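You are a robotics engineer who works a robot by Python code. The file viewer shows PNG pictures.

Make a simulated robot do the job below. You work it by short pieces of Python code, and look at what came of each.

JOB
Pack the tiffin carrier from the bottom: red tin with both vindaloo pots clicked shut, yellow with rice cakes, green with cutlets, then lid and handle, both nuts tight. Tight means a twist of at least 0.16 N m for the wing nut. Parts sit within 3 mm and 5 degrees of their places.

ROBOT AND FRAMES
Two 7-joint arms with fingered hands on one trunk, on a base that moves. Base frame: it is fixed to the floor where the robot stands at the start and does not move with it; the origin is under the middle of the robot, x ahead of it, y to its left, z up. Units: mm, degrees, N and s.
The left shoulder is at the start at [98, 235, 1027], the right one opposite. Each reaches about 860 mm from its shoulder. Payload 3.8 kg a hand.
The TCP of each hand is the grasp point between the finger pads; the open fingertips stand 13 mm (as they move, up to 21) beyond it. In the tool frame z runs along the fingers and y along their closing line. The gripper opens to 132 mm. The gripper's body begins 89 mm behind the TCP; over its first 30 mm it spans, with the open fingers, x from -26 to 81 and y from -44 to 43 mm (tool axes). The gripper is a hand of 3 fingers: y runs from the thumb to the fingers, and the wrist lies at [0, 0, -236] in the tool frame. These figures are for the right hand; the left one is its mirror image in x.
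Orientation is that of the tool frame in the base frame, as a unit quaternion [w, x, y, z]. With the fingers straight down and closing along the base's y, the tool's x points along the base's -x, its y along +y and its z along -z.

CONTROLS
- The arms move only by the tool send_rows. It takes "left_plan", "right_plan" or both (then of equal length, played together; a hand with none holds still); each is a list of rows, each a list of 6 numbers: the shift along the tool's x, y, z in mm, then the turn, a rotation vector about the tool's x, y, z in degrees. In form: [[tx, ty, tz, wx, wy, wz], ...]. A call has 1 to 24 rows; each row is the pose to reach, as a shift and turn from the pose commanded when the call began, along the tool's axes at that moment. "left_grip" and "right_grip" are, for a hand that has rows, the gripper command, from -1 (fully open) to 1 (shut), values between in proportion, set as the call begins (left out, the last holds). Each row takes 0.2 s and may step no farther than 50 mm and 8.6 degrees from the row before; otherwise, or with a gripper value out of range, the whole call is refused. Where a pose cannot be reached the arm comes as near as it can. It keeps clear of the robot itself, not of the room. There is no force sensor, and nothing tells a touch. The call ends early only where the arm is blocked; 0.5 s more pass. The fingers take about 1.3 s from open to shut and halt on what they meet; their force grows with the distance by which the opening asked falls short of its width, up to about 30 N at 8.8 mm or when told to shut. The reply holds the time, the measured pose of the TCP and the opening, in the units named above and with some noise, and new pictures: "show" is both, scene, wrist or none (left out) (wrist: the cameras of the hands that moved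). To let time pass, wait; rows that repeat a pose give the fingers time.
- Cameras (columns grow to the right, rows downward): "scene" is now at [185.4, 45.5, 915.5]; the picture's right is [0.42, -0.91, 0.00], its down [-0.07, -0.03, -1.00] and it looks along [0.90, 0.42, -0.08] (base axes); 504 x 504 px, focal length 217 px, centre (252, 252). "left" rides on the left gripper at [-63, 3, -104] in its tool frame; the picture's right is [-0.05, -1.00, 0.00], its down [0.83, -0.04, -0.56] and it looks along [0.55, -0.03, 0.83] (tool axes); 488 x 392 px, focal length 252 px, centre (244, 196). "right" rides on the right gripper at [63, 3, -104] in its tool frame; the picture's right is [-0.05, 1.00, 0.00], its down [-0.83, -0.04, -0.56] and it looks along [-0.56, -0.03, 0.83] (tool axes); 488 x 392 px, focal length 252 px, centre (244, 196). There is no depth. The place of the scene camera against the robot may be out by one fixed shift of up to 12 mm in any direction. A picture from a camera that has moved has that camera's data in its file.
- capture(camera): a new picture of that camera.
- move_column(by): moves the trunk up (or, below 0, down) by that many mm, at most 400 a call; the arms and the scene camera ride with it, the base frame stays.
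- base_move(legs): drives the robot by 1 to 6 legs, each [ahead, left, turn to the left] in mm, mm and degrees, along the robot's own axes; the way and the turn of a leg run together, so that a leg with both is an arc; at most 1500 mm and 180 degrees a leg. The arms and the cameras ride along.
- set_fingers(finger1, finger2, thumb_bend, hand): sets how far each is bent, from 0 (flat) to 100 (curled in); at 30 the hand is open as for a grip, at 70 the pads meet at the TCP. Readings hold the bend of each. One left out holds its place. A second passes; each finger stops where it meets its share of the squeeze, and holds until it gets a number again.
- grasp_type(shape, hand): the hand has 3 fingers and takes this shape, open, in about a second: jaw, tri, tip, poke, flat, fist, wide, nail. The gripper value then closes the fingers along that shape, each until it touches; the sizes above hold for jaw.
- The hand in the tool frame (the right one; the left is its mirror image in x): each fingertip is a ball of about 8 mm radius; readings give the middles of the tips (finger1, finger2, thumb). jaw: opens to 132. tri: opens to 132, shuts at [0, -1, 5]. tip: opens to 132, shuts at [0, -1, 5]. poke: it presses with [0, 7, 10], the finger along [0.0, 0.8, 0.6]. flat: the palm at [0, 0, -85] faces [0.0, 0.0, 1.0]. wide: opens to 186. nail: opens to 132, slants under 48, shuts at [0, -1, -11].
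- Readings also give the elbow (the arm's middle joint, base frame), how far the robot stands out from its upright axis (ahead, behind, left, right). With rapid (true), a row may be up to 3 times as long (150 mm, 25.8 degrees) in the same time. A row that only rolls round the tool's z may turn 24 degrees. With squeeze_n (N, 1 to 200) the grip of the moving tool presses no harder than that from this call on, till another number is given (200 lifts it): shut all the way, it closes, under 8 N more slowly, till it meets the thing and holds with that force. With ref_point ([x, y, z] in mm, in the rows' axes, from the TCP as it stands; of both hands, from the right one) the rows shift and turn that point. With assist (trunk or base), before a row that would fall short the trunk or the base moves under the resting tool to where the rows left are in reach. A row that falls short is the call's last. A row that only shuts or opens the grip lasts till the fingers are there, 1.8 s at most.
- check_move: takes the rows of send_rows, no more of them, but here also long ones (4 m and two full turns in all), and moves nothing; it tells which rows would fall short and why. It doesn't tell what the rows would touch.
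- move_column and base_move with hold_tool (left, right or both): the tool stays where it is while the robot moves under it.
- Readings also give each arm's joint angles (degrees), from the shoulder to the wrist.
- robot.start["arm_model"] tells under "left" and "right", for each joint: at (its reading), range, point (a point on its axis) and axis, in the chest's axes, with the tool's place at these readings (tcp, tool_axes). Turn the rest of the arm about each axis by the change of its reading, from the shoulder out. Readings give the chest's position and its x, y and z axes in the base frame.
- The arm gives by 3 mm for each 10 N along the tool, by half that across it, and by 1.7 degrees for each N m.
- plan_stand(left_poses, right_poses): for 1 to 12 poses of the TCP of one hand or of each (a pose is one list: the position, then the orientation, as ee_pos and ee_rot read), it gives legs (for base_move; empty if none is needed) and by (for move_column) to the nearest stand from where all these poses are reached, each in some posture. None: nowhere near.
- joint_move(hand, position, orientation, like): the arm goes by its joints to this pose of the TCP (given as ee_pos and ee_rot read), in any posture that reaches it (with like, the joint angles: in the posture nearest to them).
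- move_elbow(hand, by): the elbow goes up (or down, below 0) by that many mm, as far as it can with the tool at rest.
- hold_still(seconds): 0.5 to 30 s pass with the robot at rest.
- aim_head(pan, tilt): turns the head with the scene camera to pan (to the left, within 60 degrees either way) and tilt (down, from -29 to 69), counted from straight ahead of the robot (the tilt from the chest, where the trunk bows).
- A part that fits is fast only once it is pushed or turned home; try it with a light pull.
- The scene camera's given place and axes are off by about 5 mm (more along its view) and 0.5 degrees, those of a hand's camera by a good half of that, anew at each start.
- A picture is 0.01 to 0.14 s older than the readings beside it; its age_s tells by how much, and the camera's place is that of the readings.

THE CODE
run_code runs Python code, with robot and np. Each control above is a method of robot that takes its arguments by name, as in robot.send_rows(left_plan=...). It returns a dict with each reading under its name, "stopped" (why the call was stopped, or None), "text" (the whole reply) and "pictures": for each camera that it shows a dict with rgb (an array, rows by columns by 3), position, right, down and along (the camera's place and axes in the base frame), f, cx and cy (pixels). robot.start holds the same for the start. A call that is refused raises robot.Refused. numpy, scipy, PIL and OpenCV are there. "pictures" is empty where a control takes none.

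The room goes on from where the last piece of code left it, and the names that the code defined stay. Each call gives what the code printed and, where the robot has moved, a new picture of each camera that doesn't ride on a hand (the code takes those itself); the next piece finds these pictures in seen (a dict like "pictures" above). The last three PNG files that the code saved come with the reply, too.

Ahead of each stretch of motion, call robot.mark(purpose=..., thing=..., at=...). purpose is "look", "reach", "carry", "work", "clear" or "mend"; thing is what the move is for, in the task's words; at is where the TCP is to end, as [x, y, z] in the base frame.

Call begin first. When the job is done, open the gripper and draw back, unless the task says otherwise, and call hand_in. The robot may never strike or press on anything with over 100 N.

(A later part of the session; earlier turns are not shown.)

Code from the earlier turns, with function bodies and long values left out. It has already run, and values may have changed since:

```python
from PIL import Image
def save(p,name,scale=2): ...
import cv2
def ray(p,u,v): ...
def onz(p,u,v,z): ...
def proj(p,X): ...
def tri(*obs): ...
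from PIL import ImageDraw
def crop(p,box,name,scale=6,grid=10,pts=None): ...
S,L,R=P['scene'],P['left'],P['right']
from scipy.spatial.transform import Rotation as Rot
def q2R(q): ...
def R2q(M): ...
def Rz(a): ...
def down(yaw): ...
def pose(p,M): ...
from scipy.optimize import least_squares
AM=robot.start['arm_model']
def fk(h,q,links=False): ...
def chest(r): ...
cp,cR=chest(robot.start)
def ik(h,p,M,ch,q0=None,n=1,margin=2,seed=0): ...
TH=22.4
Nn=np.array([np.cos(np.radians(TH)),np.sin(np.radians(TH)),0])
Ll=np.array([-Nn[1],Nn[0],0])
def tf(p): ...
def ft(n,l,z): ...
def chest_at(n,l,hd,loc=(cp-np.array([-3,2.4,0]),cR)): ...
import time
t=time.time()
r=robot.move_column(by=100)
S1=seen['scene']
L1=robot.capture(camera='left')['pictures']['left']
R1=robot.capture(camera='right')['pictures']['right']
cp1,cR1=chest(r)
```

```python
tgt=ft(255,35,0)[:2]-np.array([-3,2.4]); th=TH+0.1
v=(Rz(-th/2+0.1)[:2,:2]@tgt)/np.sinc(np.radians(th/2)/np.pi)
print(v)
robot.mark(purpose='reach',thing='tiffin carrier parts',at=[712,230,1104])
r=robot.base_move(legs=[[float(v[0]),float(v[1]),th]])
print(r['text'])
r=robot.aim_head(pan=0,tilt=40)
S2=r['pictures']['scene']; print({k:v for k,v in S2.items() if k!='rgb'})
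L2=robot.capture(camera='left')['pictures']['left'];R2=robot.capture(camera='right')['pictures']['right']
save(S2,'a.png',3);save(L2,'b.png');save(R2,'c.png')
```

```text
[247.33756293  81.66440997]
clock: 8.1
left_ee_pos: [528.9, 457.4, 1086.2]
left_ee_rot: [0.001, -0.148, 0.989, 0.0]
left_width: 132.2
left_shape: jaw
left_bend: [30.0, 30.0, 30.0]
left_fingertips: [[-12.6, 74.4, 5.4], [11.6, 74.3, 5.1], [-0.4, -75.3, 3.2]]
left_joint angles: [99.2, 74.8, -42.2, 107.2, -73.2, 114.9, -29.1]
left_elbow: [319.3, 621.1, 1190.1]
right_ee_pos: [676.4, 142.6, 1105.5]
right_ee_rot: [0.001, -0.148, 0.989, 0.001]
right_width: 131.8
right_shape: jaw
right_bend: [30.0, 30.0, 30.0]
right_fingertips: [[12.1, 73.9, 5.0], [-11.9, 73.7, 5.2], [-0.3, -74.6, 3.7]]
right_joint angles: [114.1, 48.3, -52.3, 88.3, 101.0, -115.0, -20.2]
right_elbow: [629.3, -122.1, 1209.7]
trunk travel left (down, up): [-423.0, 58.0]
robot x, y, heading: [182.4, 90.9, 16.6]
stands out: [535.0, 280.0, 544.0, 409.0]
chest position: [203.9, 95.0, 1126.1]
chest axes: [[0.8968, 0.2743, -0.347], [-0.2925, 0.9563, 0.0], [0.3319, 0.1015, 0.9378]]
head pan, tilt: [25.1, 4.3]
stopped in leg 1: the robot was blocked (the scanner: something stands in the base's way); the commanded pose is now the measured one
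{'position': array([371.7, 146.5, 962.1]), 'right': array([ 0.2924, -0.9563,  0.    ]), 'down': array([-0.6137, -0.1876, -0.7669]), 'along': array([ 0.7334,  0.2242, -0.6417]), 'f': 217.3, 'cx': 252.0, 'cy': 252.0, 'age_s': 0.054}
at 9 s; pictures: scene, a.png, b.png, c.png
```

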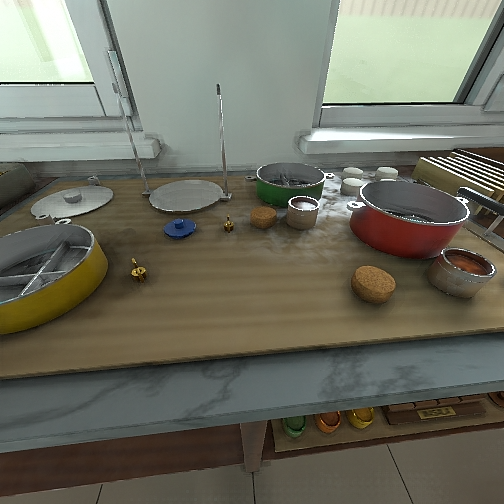

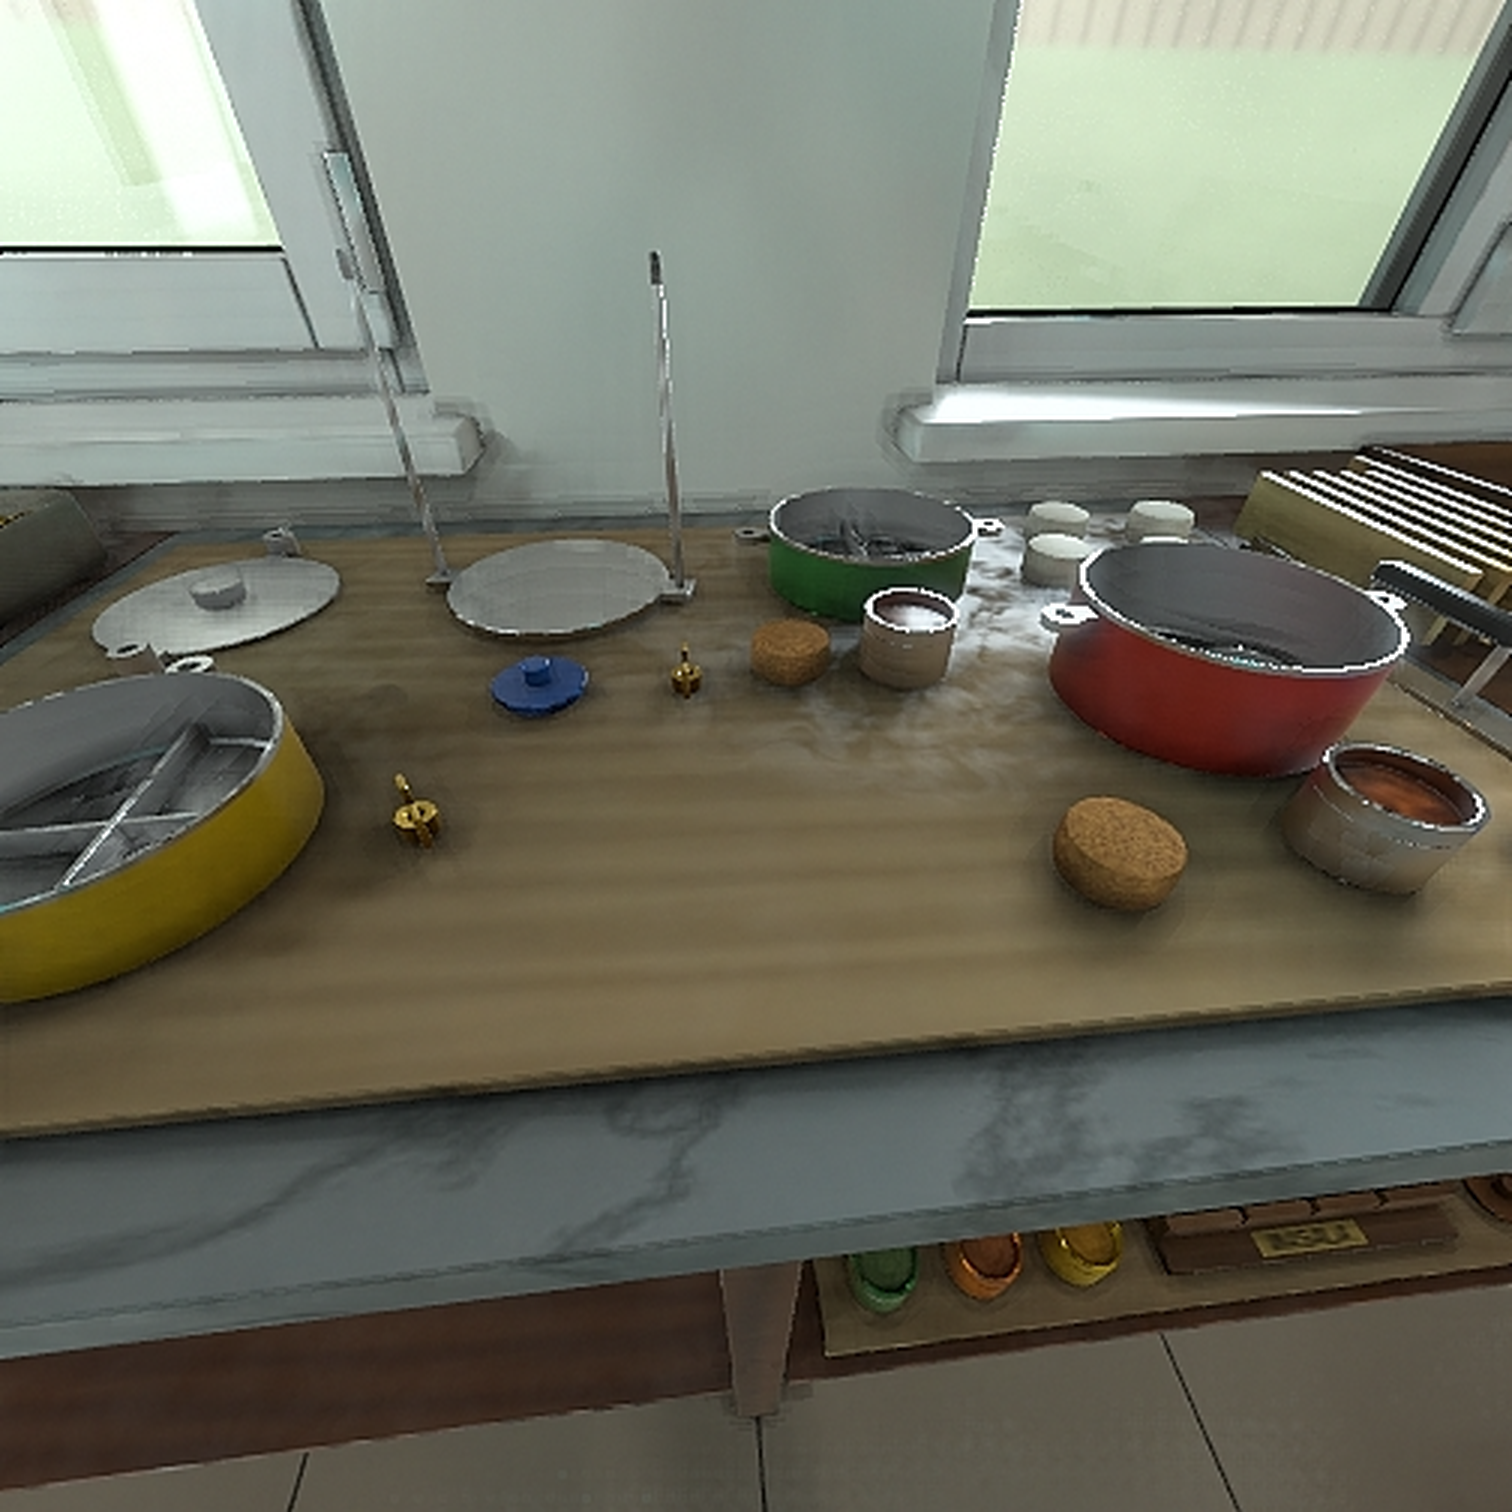

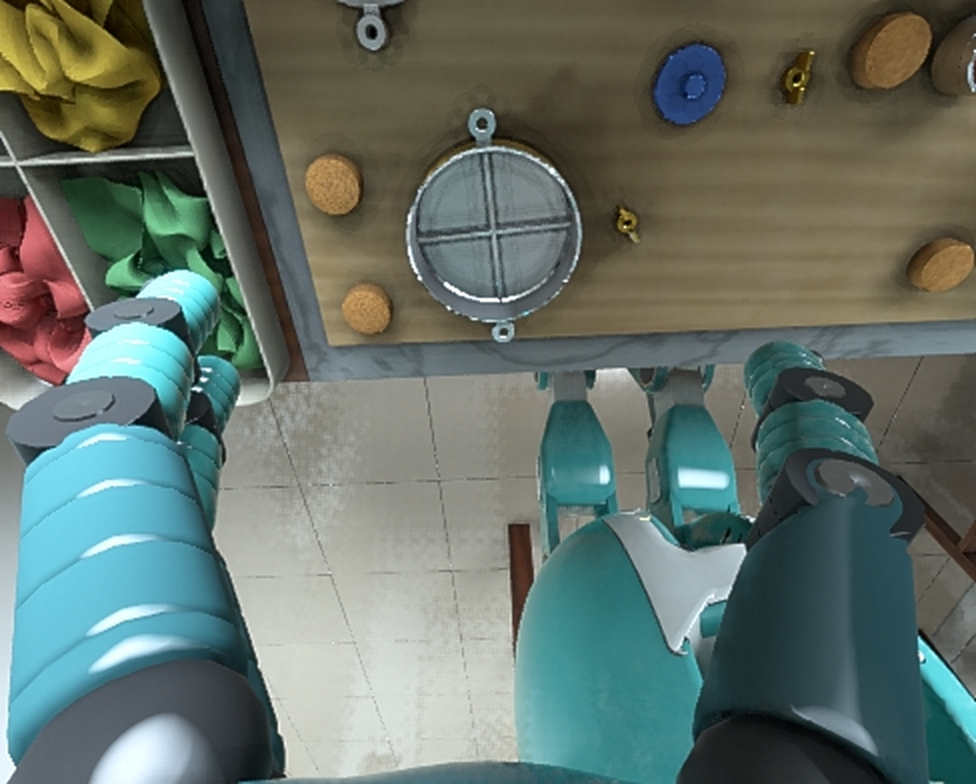

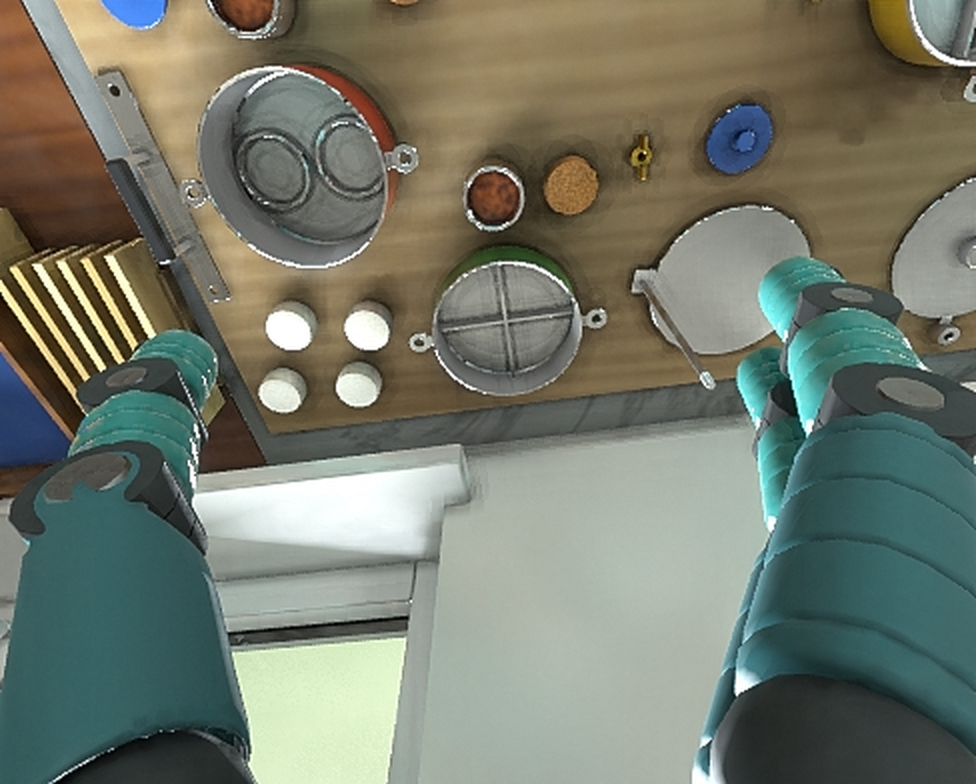

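```python
st=r
crop(R2,(30,0,230,220),'a.png',6);crop(R2,(200,30,400,210),'b.png',6);crop(L2,(140,0,340,190),'c.png',6)
```

```text
at 9 s; pictures: a.png, b.png, c.png
```

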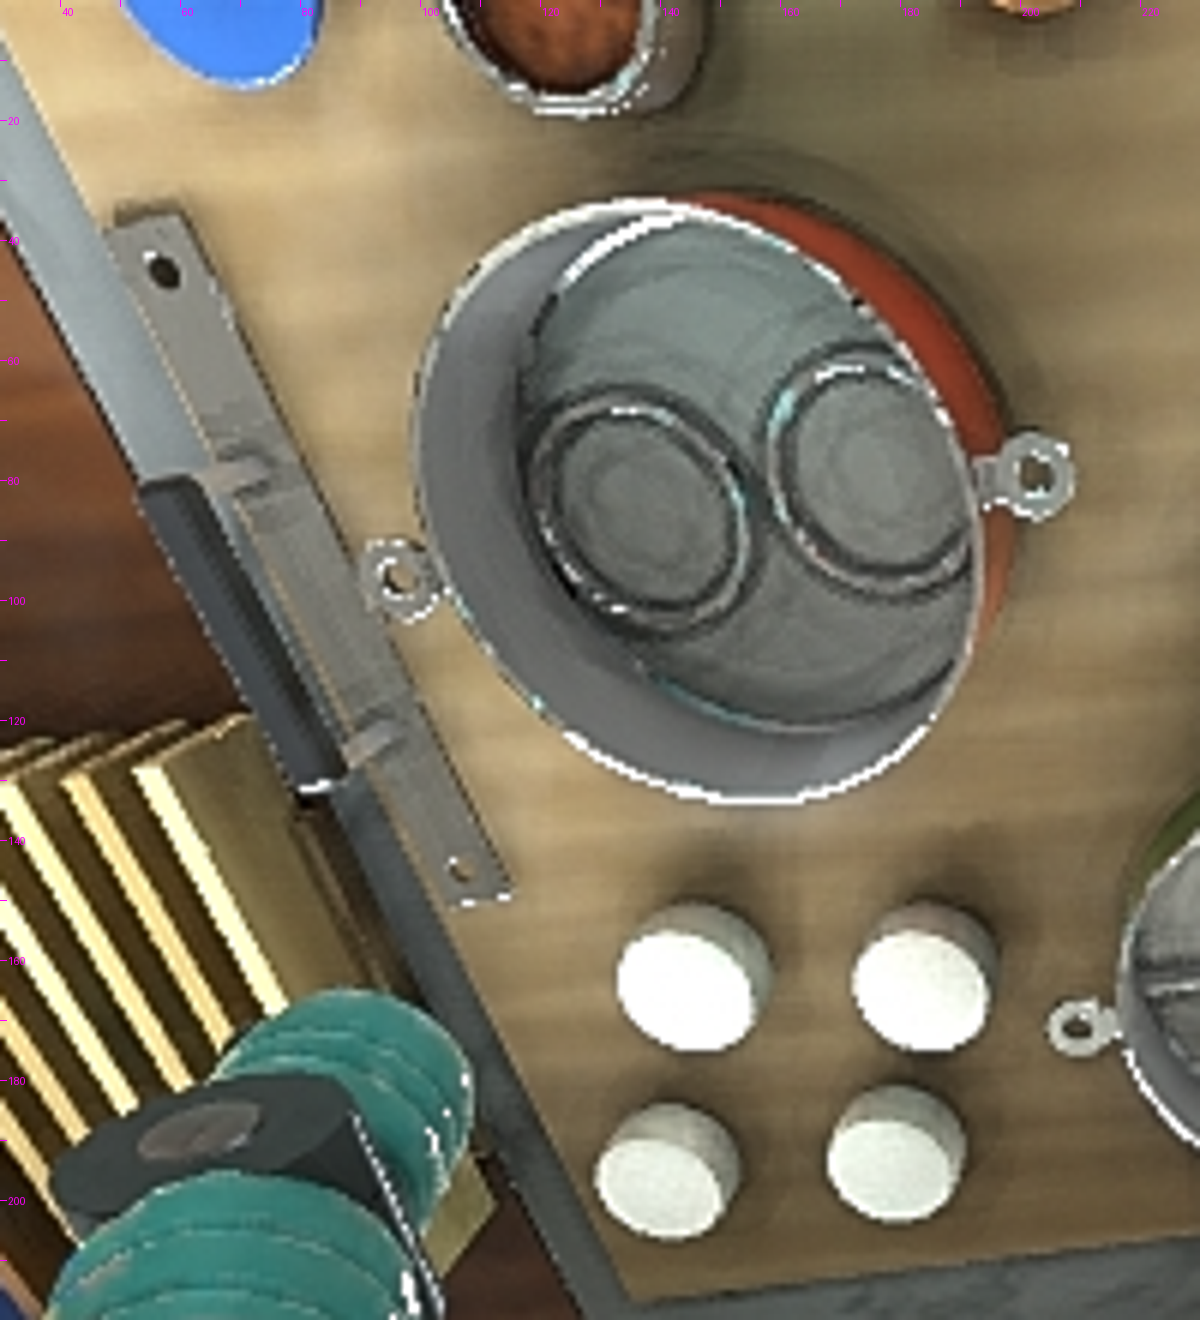

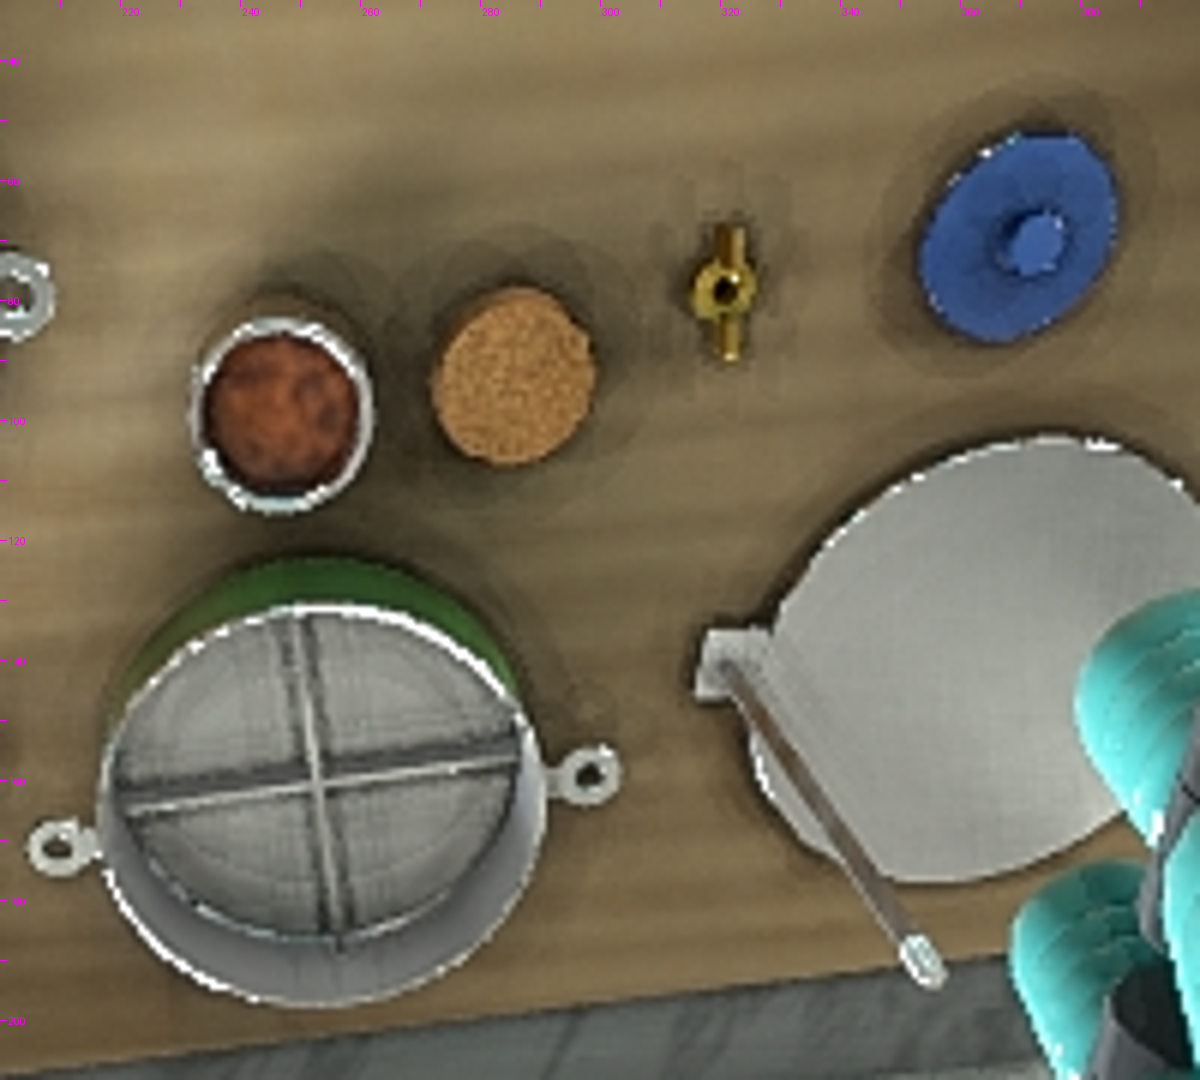

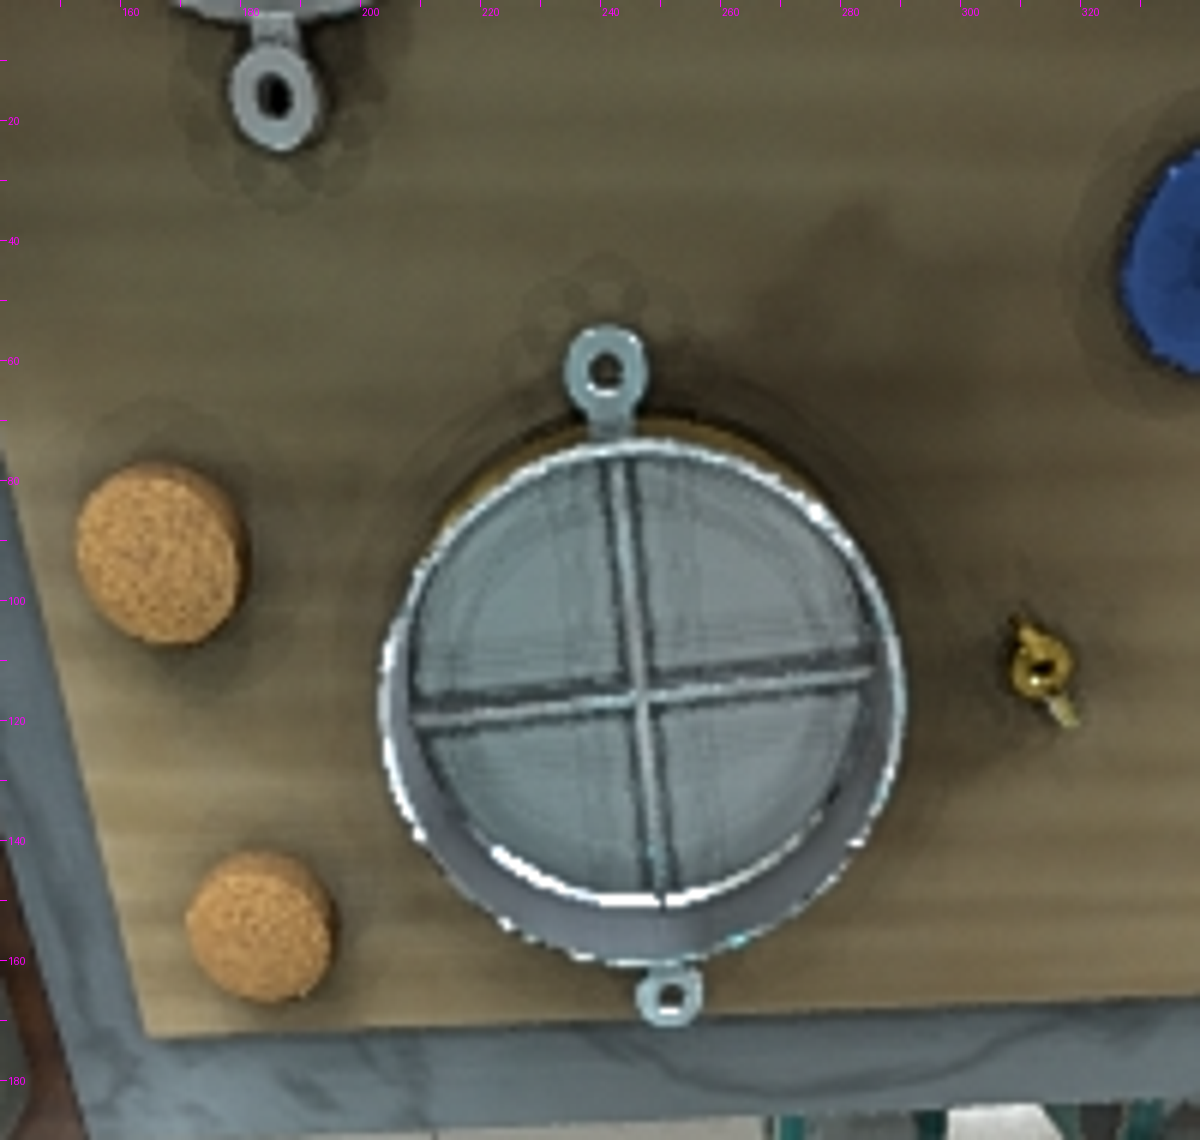

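```python
crop(S2,(20,70,250,300),'a.png',6);crop(S2,(240,140,504,320),'b.png',5);crop(R1,(180,100,400,290),'c.png',6)
```

```text
at 9 s; pictures: a.png, b.png, c.png
```

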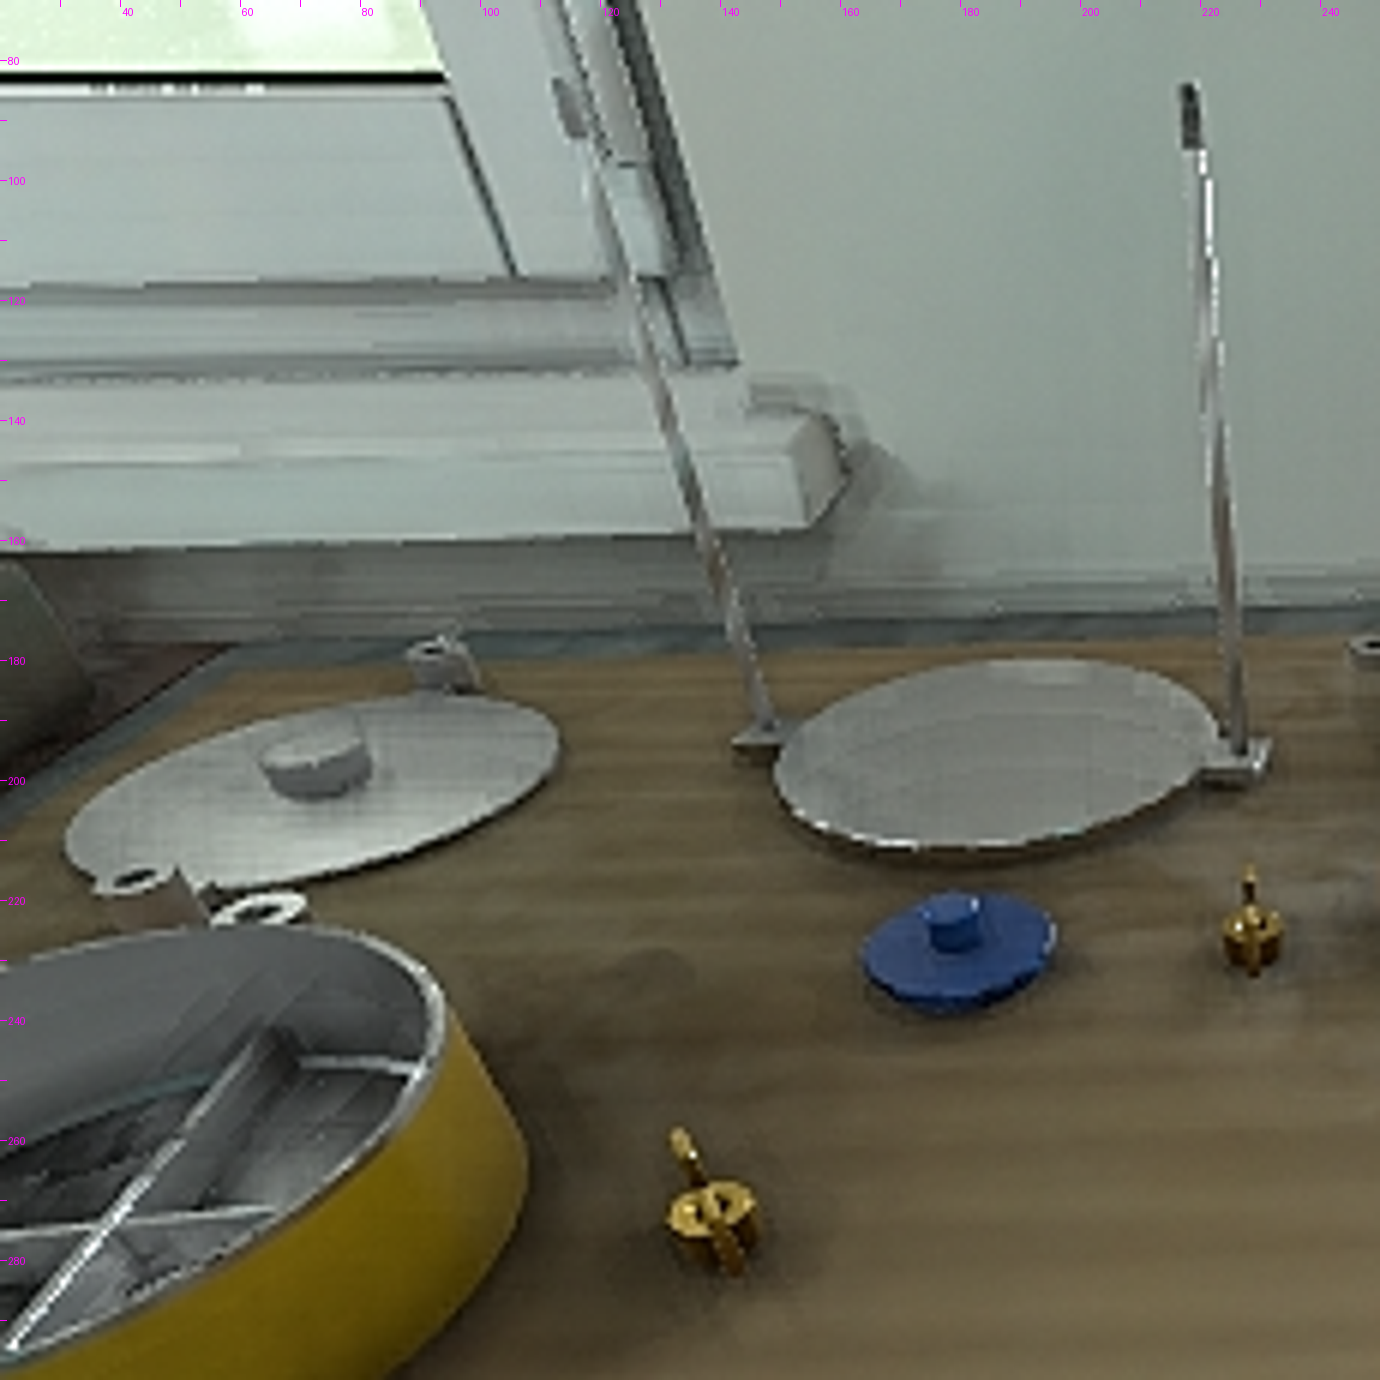

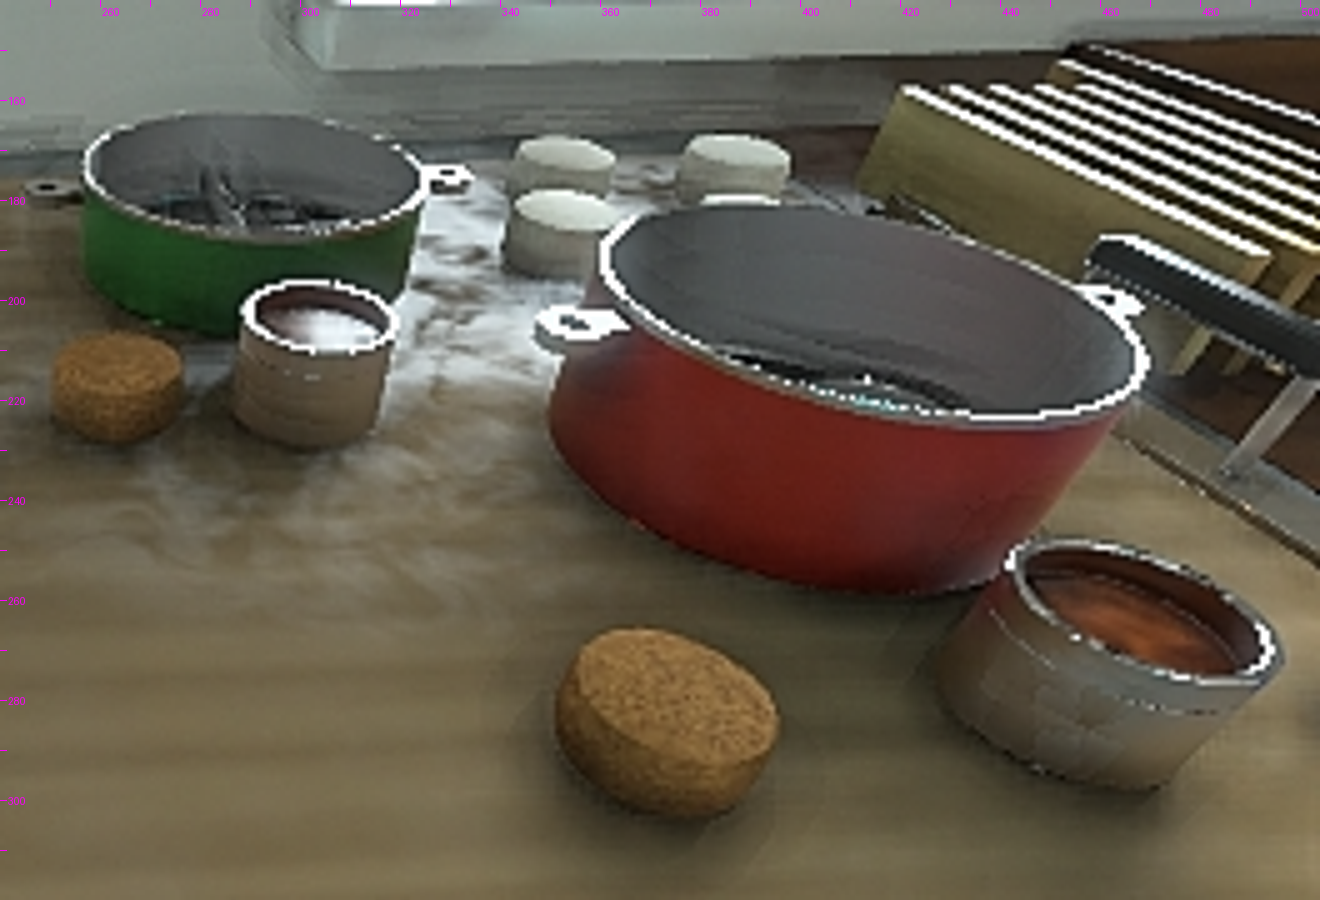

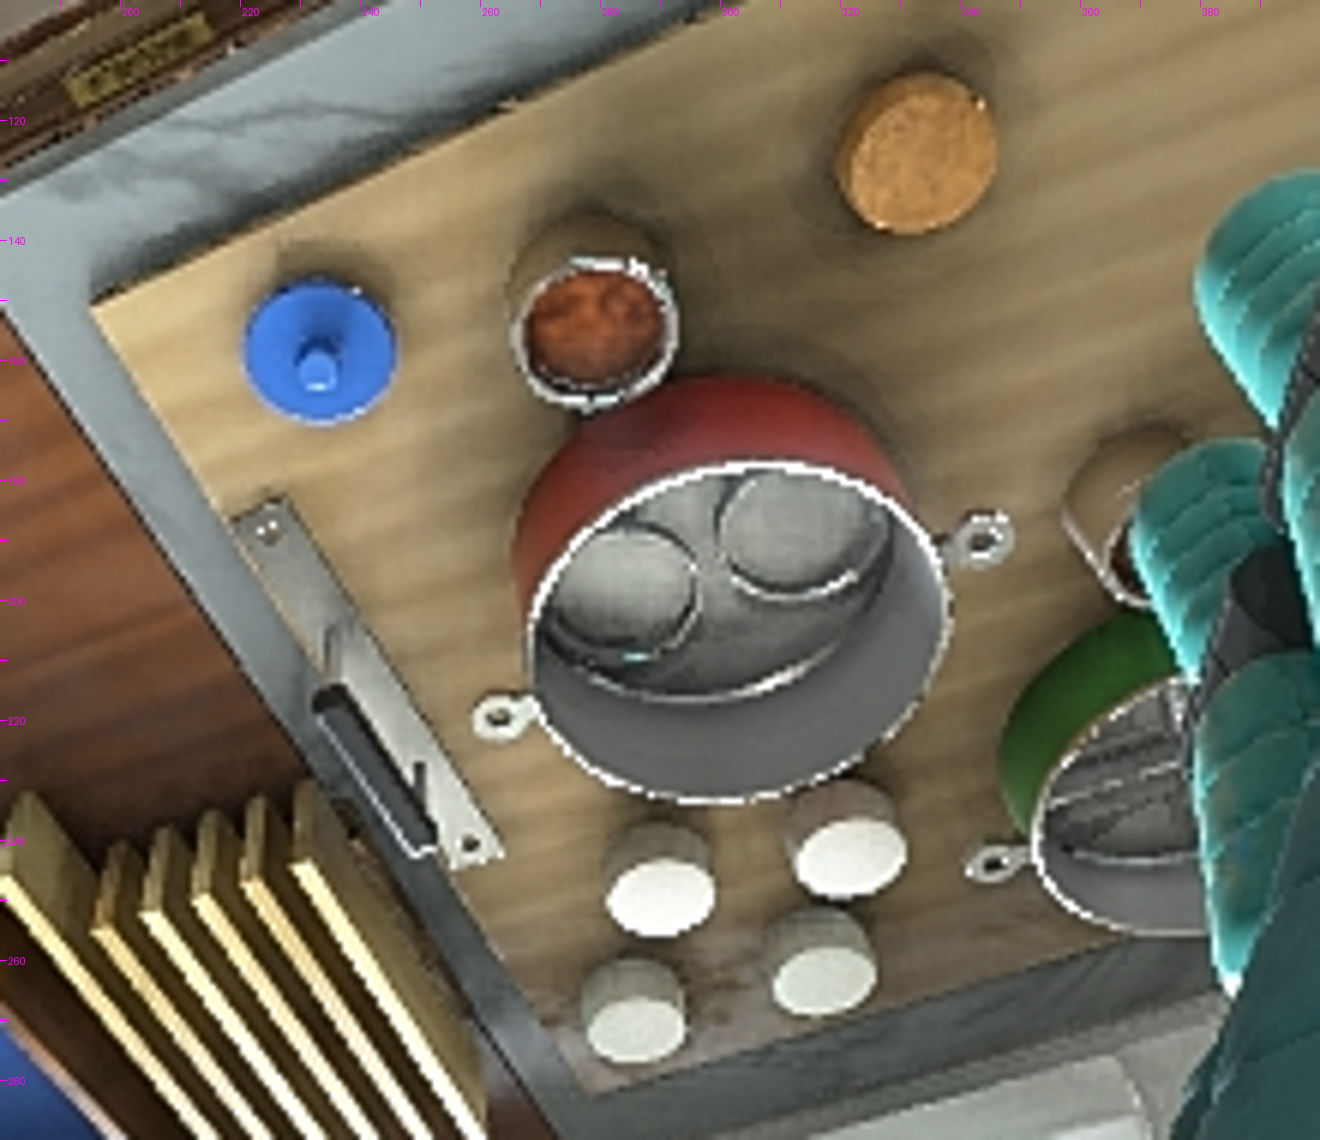

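```python
crop(L2,(310,0,488,170),'a.png',6);crop(L1,(0,0,240,190),'b.png',5);crop(R2,(380,0,488,220),'c.png',5)
```

```text
at 9 s; pictures: a.png, b.png, c.png
```

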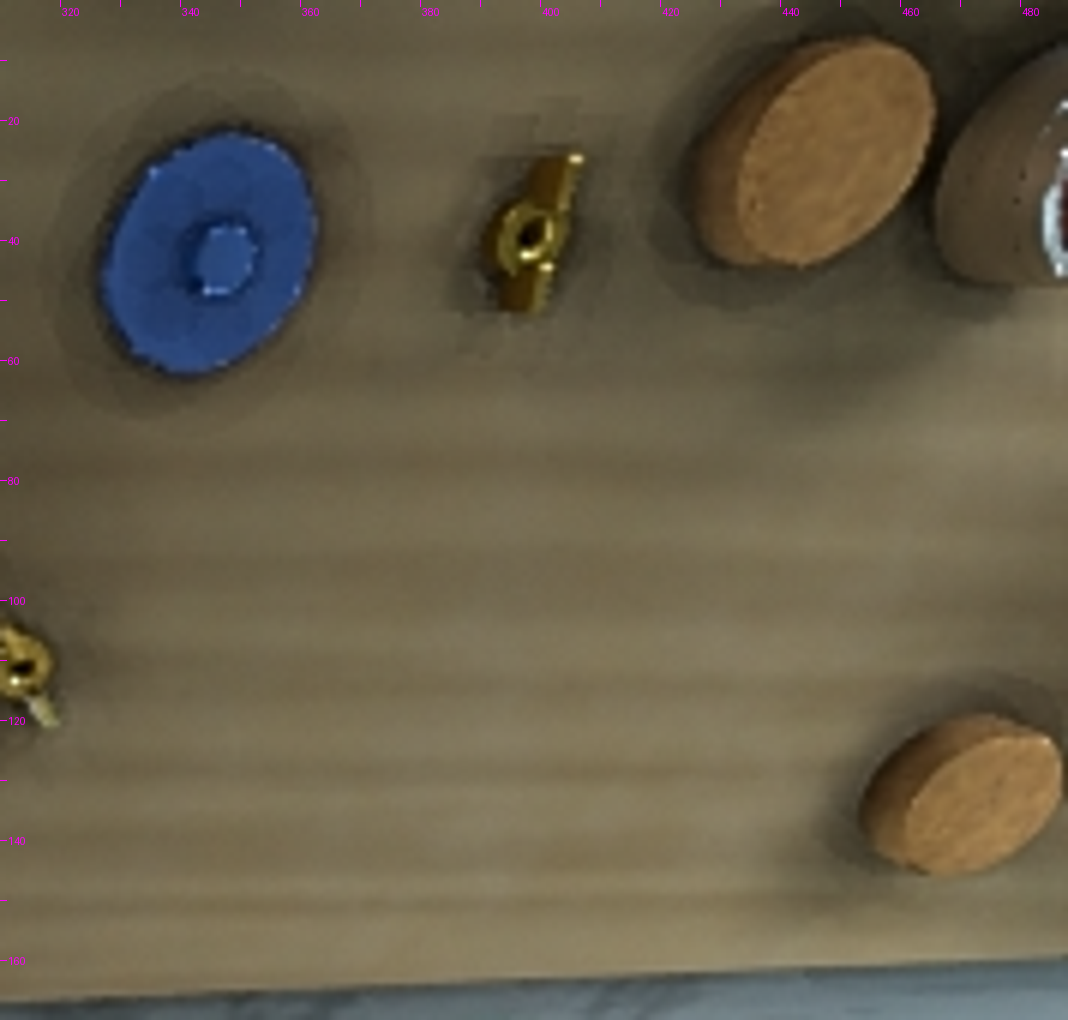

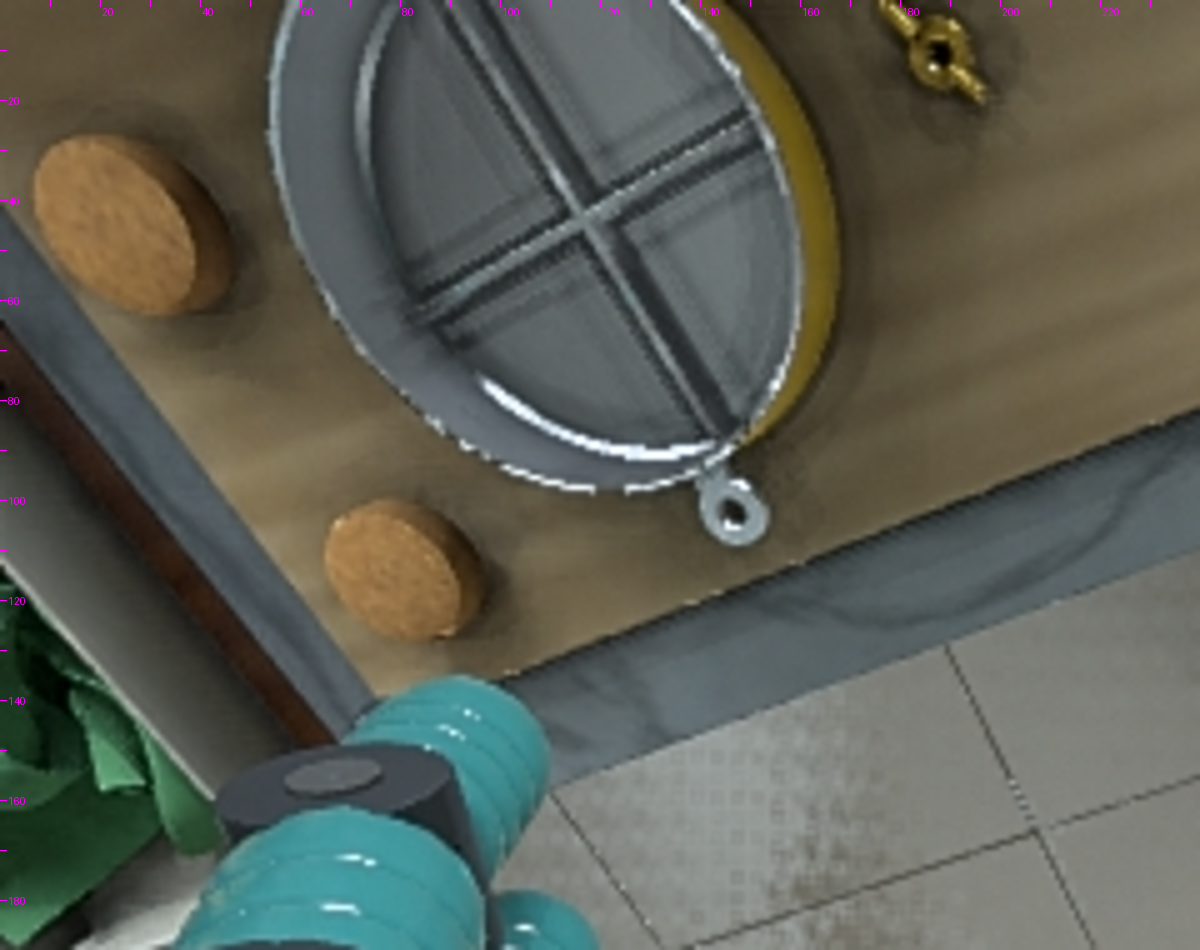

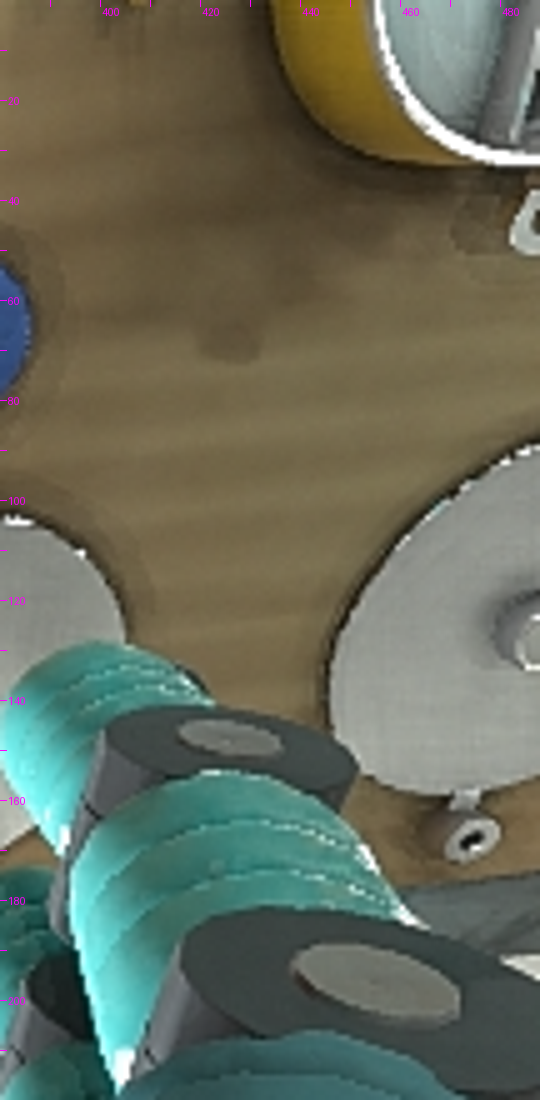

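```python
PIC={'R0':R,'R1':R1,'R2':R2,'L0':L,'L1':L1,'L2':L2,'S1':S1,'S2':S2}
OBS=[]
def add(k,x0,y0,s,**pts):
    for n,(X,Y) in pts.items(): OBS.append((k,n,x0+X/s,y0+Y/s))
add('R0',170,110,4,knob1=(244,319),potA=(470,297),cutA=(736,163),redL=(781,457),redR=(390,585),hN=(210,436),hF=(362,656),rc1=(512,701),rc2=(658,673),rc3=(490,789),rc4=(634,757),grR=(771,682),cFR=(65,266),cBR=(456,823))
add('R1',180,100,6,knob1=(317,370),potA=(595,333),cutA=(921,161),redL=(984,539),redR=(499,718),hN=(267,527),hF=(471,845),rc1=(661,897),rc2=(850,856),rc3=(635,1030),rc4=(824,981),grR=(992,863),cFR=(93,307),cBR=(588,1095))
add('R2',30,0,6,redL=(1035,475),redR=(399,578),hN=(163,271),hF=(460,869),rc1=(687,990),rc2=(921,990),rc3=(661,1188),rc4=(893,1170),grR=(1077,1028),cBR=(630,1302))
add('R2',200,30,6,potB=(282,415),cutB=(517,388),nut2=(727,289),knob2=(1038,242),grL=(590,775),rodRb=(722,667),rodRt=(932,976))
add('R2',380,0,5,lidF=(472,838))
add('L0',0,0,5,yX=(400,236),yN=(601,609),nut1=(855,21),cutC=(185,674))
add('L1',0,0,5,yX=(586,217),yN=(734,512),nut1=(940,52),cutC=(392,571),cutD=(114,225))
add('L2',140,0,6,lidN=(275,96),yF=(606,371),yN=(670,996),yX=(640,697),nut1=(1042,666),cutD=(158,560),cutC=(258,933))
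add('L2',310,0,6,knob2=(225,260),nut2=(531,235),cutB=(836,152),cutA=(983,802))
add('S2',20,70,6,rodLt=(560,80),rodRt=(1188,85),rodRb=(1238,755),lidF=(431,651),lidN=(134,879),yF=(258,912),knob2=(952,907),nut2=(1252,922),nut1=(712,1205),yX=(110,1224))
add('S2',240,140,5,grL=(46,187),grR=(446,176),rc3=(737,153),rc4=(565,155),rc2=(566,210),potB=(320,316),cutB=(119,363),redL=(573,323),redR=(1110,299),cutA=(674,695),potA=(1141,610))
add('S1',0,250,5,yN=(507,666),yF=(742,427),nut1=(929,600),knob2=(1070,453),rodRt=(1242,85),rodLt=(979,70),cutC=(196,662),cutD=(432,499),lidN=(661,412),lidF=(815,306))
add('S1',244,250,5,grL=(104,327),grR=(386,332),redL=(425,430),redR=(817,440),potB=(271,421),potA=(789,642),cutA=(466,680),knob1=(1096,733),hN=(1087,664),rc4=(492,325),rc3=(625,328))
def corr(p,c):
    M=np.array([p['right'],p['down'],p['along']]).T
    U,_,Vt=np.linalg.svd(M);M=U@Vt
    M2=M@Rot.from_rotvec(np.radians(c[3:6])).as_matrix()
    q=dict(p);q['position']=np.array(p['position'])+M@c[:3]
    if len(c)>6: q['position']=q['position']+c[6:9]
    q['right'],q['down'],q['along']=M2.T
    return q
def BA(OBS,PIC,extra=None,verbose=True,psig=(0.3,0.06)):
    names=sorted({o[1] for o in OBS}); names=[n for n in names if sum(o[1]==n for o in OBS)>1]
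    O=[o for o in OBS if o[1] in names]; ks=sorted({o[0] for o in O})
    X0=np.array([tri(*[(PIC[o[0]],o[2],o[3]) for o in O if o[1]==n])[0] for n in names])
    idx={k:[i for i,o in enumerate(O) if o[0]==k] for k in ks}
    ni=np.array([names.index(o[1]) for o in O]); uv=np.array([o[2:4] for o in O])
    def un(x):
        C={'R':x[:6],'L':x[6:12],'S':x[12:21]}
        E=x[21:21+6*len(ks)].reshape(-1,6); X=x[21+6*len(ks):].reshape(-1,3); return C,E,X
    def f(x):
        C,E,X=un(x); res=np.zeros((len(O),2))
        for j,k in enumerate(ks):
            c=C[k[0]].copy(); c[:6]+=E[j]
            res[idx[k]]=proj(corr(PIC[k],c),X[ni[idx[k]]])-uv[idx[k]]
        pr=[C['R']/np.r_[[2]*3,[.25]*3],C['L']/np.r_[[2]*3,[.25]*3],C['S']/np.r_[4,4,6,.5,.5,.5,6,6,6],(E/np.r_[[psig[0]]*3,[psig[1]]*3]).ravel()]
        if extra: pr.append(extra(dict(zip(names,X))))
        return np.concatenate([res.ravel()/0.35]+pr)
    s=least_squares(f,np.r_[np.zeros(21+6*len(ks)),X0.ravel()],loss='soft_l1')
    C,E,X=un(s.x); res=s.fun[:2*len(O)].reshape(-1,2)*.35
    if verbose:
        print('rms',np.sqrt((res**2).mean()));print({k:v.round(2) for k,v in C.items()})
        print('bad',[(o[0],o[1],e.round(1)) for o,e in zip(O,res) if np.abs(e).max()>1])
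    return C,dict(zip(names,X)),dict(zip(ks,E))
CAL,W,EE=BA(OBS,PIC)
for n,x in W.items(): print(n,x.round(1))
for a,b in (('redL','redR'),('grL','grR'),('yN','yF'),('hN','hF'),('lidN','lidF'),('rodLt','rodRt')):
    d=W[a]-W[b]; print(a,b,np.linalg.norm(d).round(1),np.degrees(np.arctan2(d[1],d[0])).round(1),((W[a]+W[b])/2).round(1))
```

```text
rms 0.2559699197556288
{'R': array([ 1.72, -0.23,  0.13, -0.  , -0.05,  0.06]), 'L': array([-0.15, -0.89, -1.4 , -0.11, -0.1 ,  0.01]), 'S': array([ 0.61, -2.34,  8.55, -0.08,  0.19, -0.06, -1.16, -3.4 , -2.17])}
bad [('R0', 'cBR', array([-1.1,  0.6])), ('R1', 'hN', array([0.8, 1.1])), ('S1', 'cutC', array([1.1, 0.1]))]
cBR [1022.3  -23.6  757.4]
cFR [ 621.  -191.4  753.8]
cutA [580.1  60.7 775.6]
cutB [686.3 217.7 776.4]
cutC [373.  518.2 777.2]
cutD [467.7 564.8 778.1]
grL [783.6 272.9 792.9]
grR [847.7 121.4 791.8]
hF [854.1 -75.8 763.5]
hN [ 705.1 -141.1  761.5]
knob1 [ 636.2 -119.   776.5]
knob2 [620.5 336.7 777. ]
lidF [726.7 618.6 771.8]
lidN [573.5 558.8 773.1]
nut1 [519.2 332.5 766. ]
nut2 [650.9 266.7 766.5]
potA [620.4 -34.9 792.1]
potB [705.2 156.7 793. ]
rc1 [ 8.696e+02 -8.000e-01  7.816e+02]
rc2 [852.3  71.1 780.9]
rc3 [950.1  -7.4 779.6]
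rc4 [923.7  68.7 779.7]
redL [689.9  86.1 809.1]
redR [752.  -65.9 809.5]
rodLt [721.5 471.9 939.7]
rodRb [751.2 310.4 762.9]
rodRt [750.7 309.8 939.6]
yF [549.2 470.6 793.5]
yN [402.1 398.4 793.6]
yX [475.9 434.3 773. ]
redL redR 164.1 112.2 [721.   10.1 809.3]
grL grR 164.5 112.9 [815.6 197.1 792.3]
yN yF 163.9 -153.9 [475.6 434.5 793.5]
hN hF 162.8 -156.3 [ 779.6 -108.5  762.5]
lidN lidF 164.4 -158.7 [650.1 588.7 772.4]
rodLt rodRt 164.7 100.2 [736.1 390.9 939.6]
at 9 s; pictures: none, as the robot has not moved
```

```python
def cc(k): 
    c=CAL[k[0]].copy(); c[:6]+=EE.get(k,0); return corr(PIC[k],c)
def ortho(p,ctr,z,half=40,res=6,yaw=0,grid=10,circ=(),label=''):
    # top view: image up = direction yaw, right = to its right
    n=int(2*half*res); a=(np.arange(n)+.5)/res-half
    ex=np.array([np.cos(np.radians(yaw)),np.sin(np.radians(yaw)),0]);ey=np.array([-ex[1],ex[0],0])
    U,V=np.meshgrid(a,a); X=np.array([ctr[0],ctr[1],z])-V[...,None]*ex-U[...,None]*ey
    uv=proj(p,X).astype(np.float32)-.5
    im=Image.fromarray(cv2.remap(np.asarray(p['rgb']).astype(np.uint8),uv[...,0],uv[...,1],cv2.INTER_CUBIC))
    d=ImageDraw.Draw(im);c=n/2
    if grid:
        for g in np.arange(-(half//grid)*grid,half+1,grid):
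            for h in np.arange(-(half//grid)*grid,half+1,grid):
                d.point([(c+g*res,c+h*res),(c+g*res+1,c+h*res),(c+g*res,c+h*res+1),(c+g*res+1,c+h*res+1)],fill=(255,0,255))
    d.line([(c-4,c),(c+4,c)],fill=(0,255,0));d.line([(c,c-4),(c,c+4)],fill=(0,255,0))
    for rr in circ: d.ellipse([c-rr*res,c-rr*res,c+rr*res,c+rr*res],outline=(0,255,0))
    d.text((3,3),label,fill=(255,255,0))
    return im
def sheet(ims,name,cols=3):
    w=max(i.width for i in ims);h=max(i.height for i in ims);rows=(len(ims)+cols-1)//cols
    o=Image.new('RGB',(w*cols,h*rows))
    for k,i in enumerate(ims): o.paste(i,((k%cols)*w,(k//cols)*h))
    o.save(name)
red=(W['redL']+W['redR'])/2;grn=(W['grL']+W['grR'])/2;yel=(W['yN']+W['yF'])/2;rod=(W['rodLt']+W['rodRt'])/2
sheet([ortho(cc('R2'),red,812,100,3,22.2,circ=[65]),ortho(cc('R2'),red,763,100,3,22.2),ortho(cc('R2'),grn,795,100,3,22.9,circ=[65]),ortho(cc('L2'),yel,796,100,3,26.1,circ=[65])],'a.png',2)
sheet([ortho(cc('R2'),W['potB'],793,32,6,label='potB'),ortho(cc('R1'),W['potA'],793,32,6,label='potA'),ortho(cc('R2'),W['knob2'],777,32,6,label='knob2 top'),ortho(cc('R2'),W['knob2'],765,32,6,label='lid 765'),ortho(cc('L2'),W['knob2'],765,32,6),ortho(cc('R2'),W['nut2'],767,32,6),ortho(cc('R2'),W['rc2'],780,32,6),ortho(cc('R2'),W['cutB'],777,32,6),ortho(cc('L2'),W['yF'],793.5,32,6)],'b.png',3)
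```

```text
at 9 s; pictures: a.png, b.png
```

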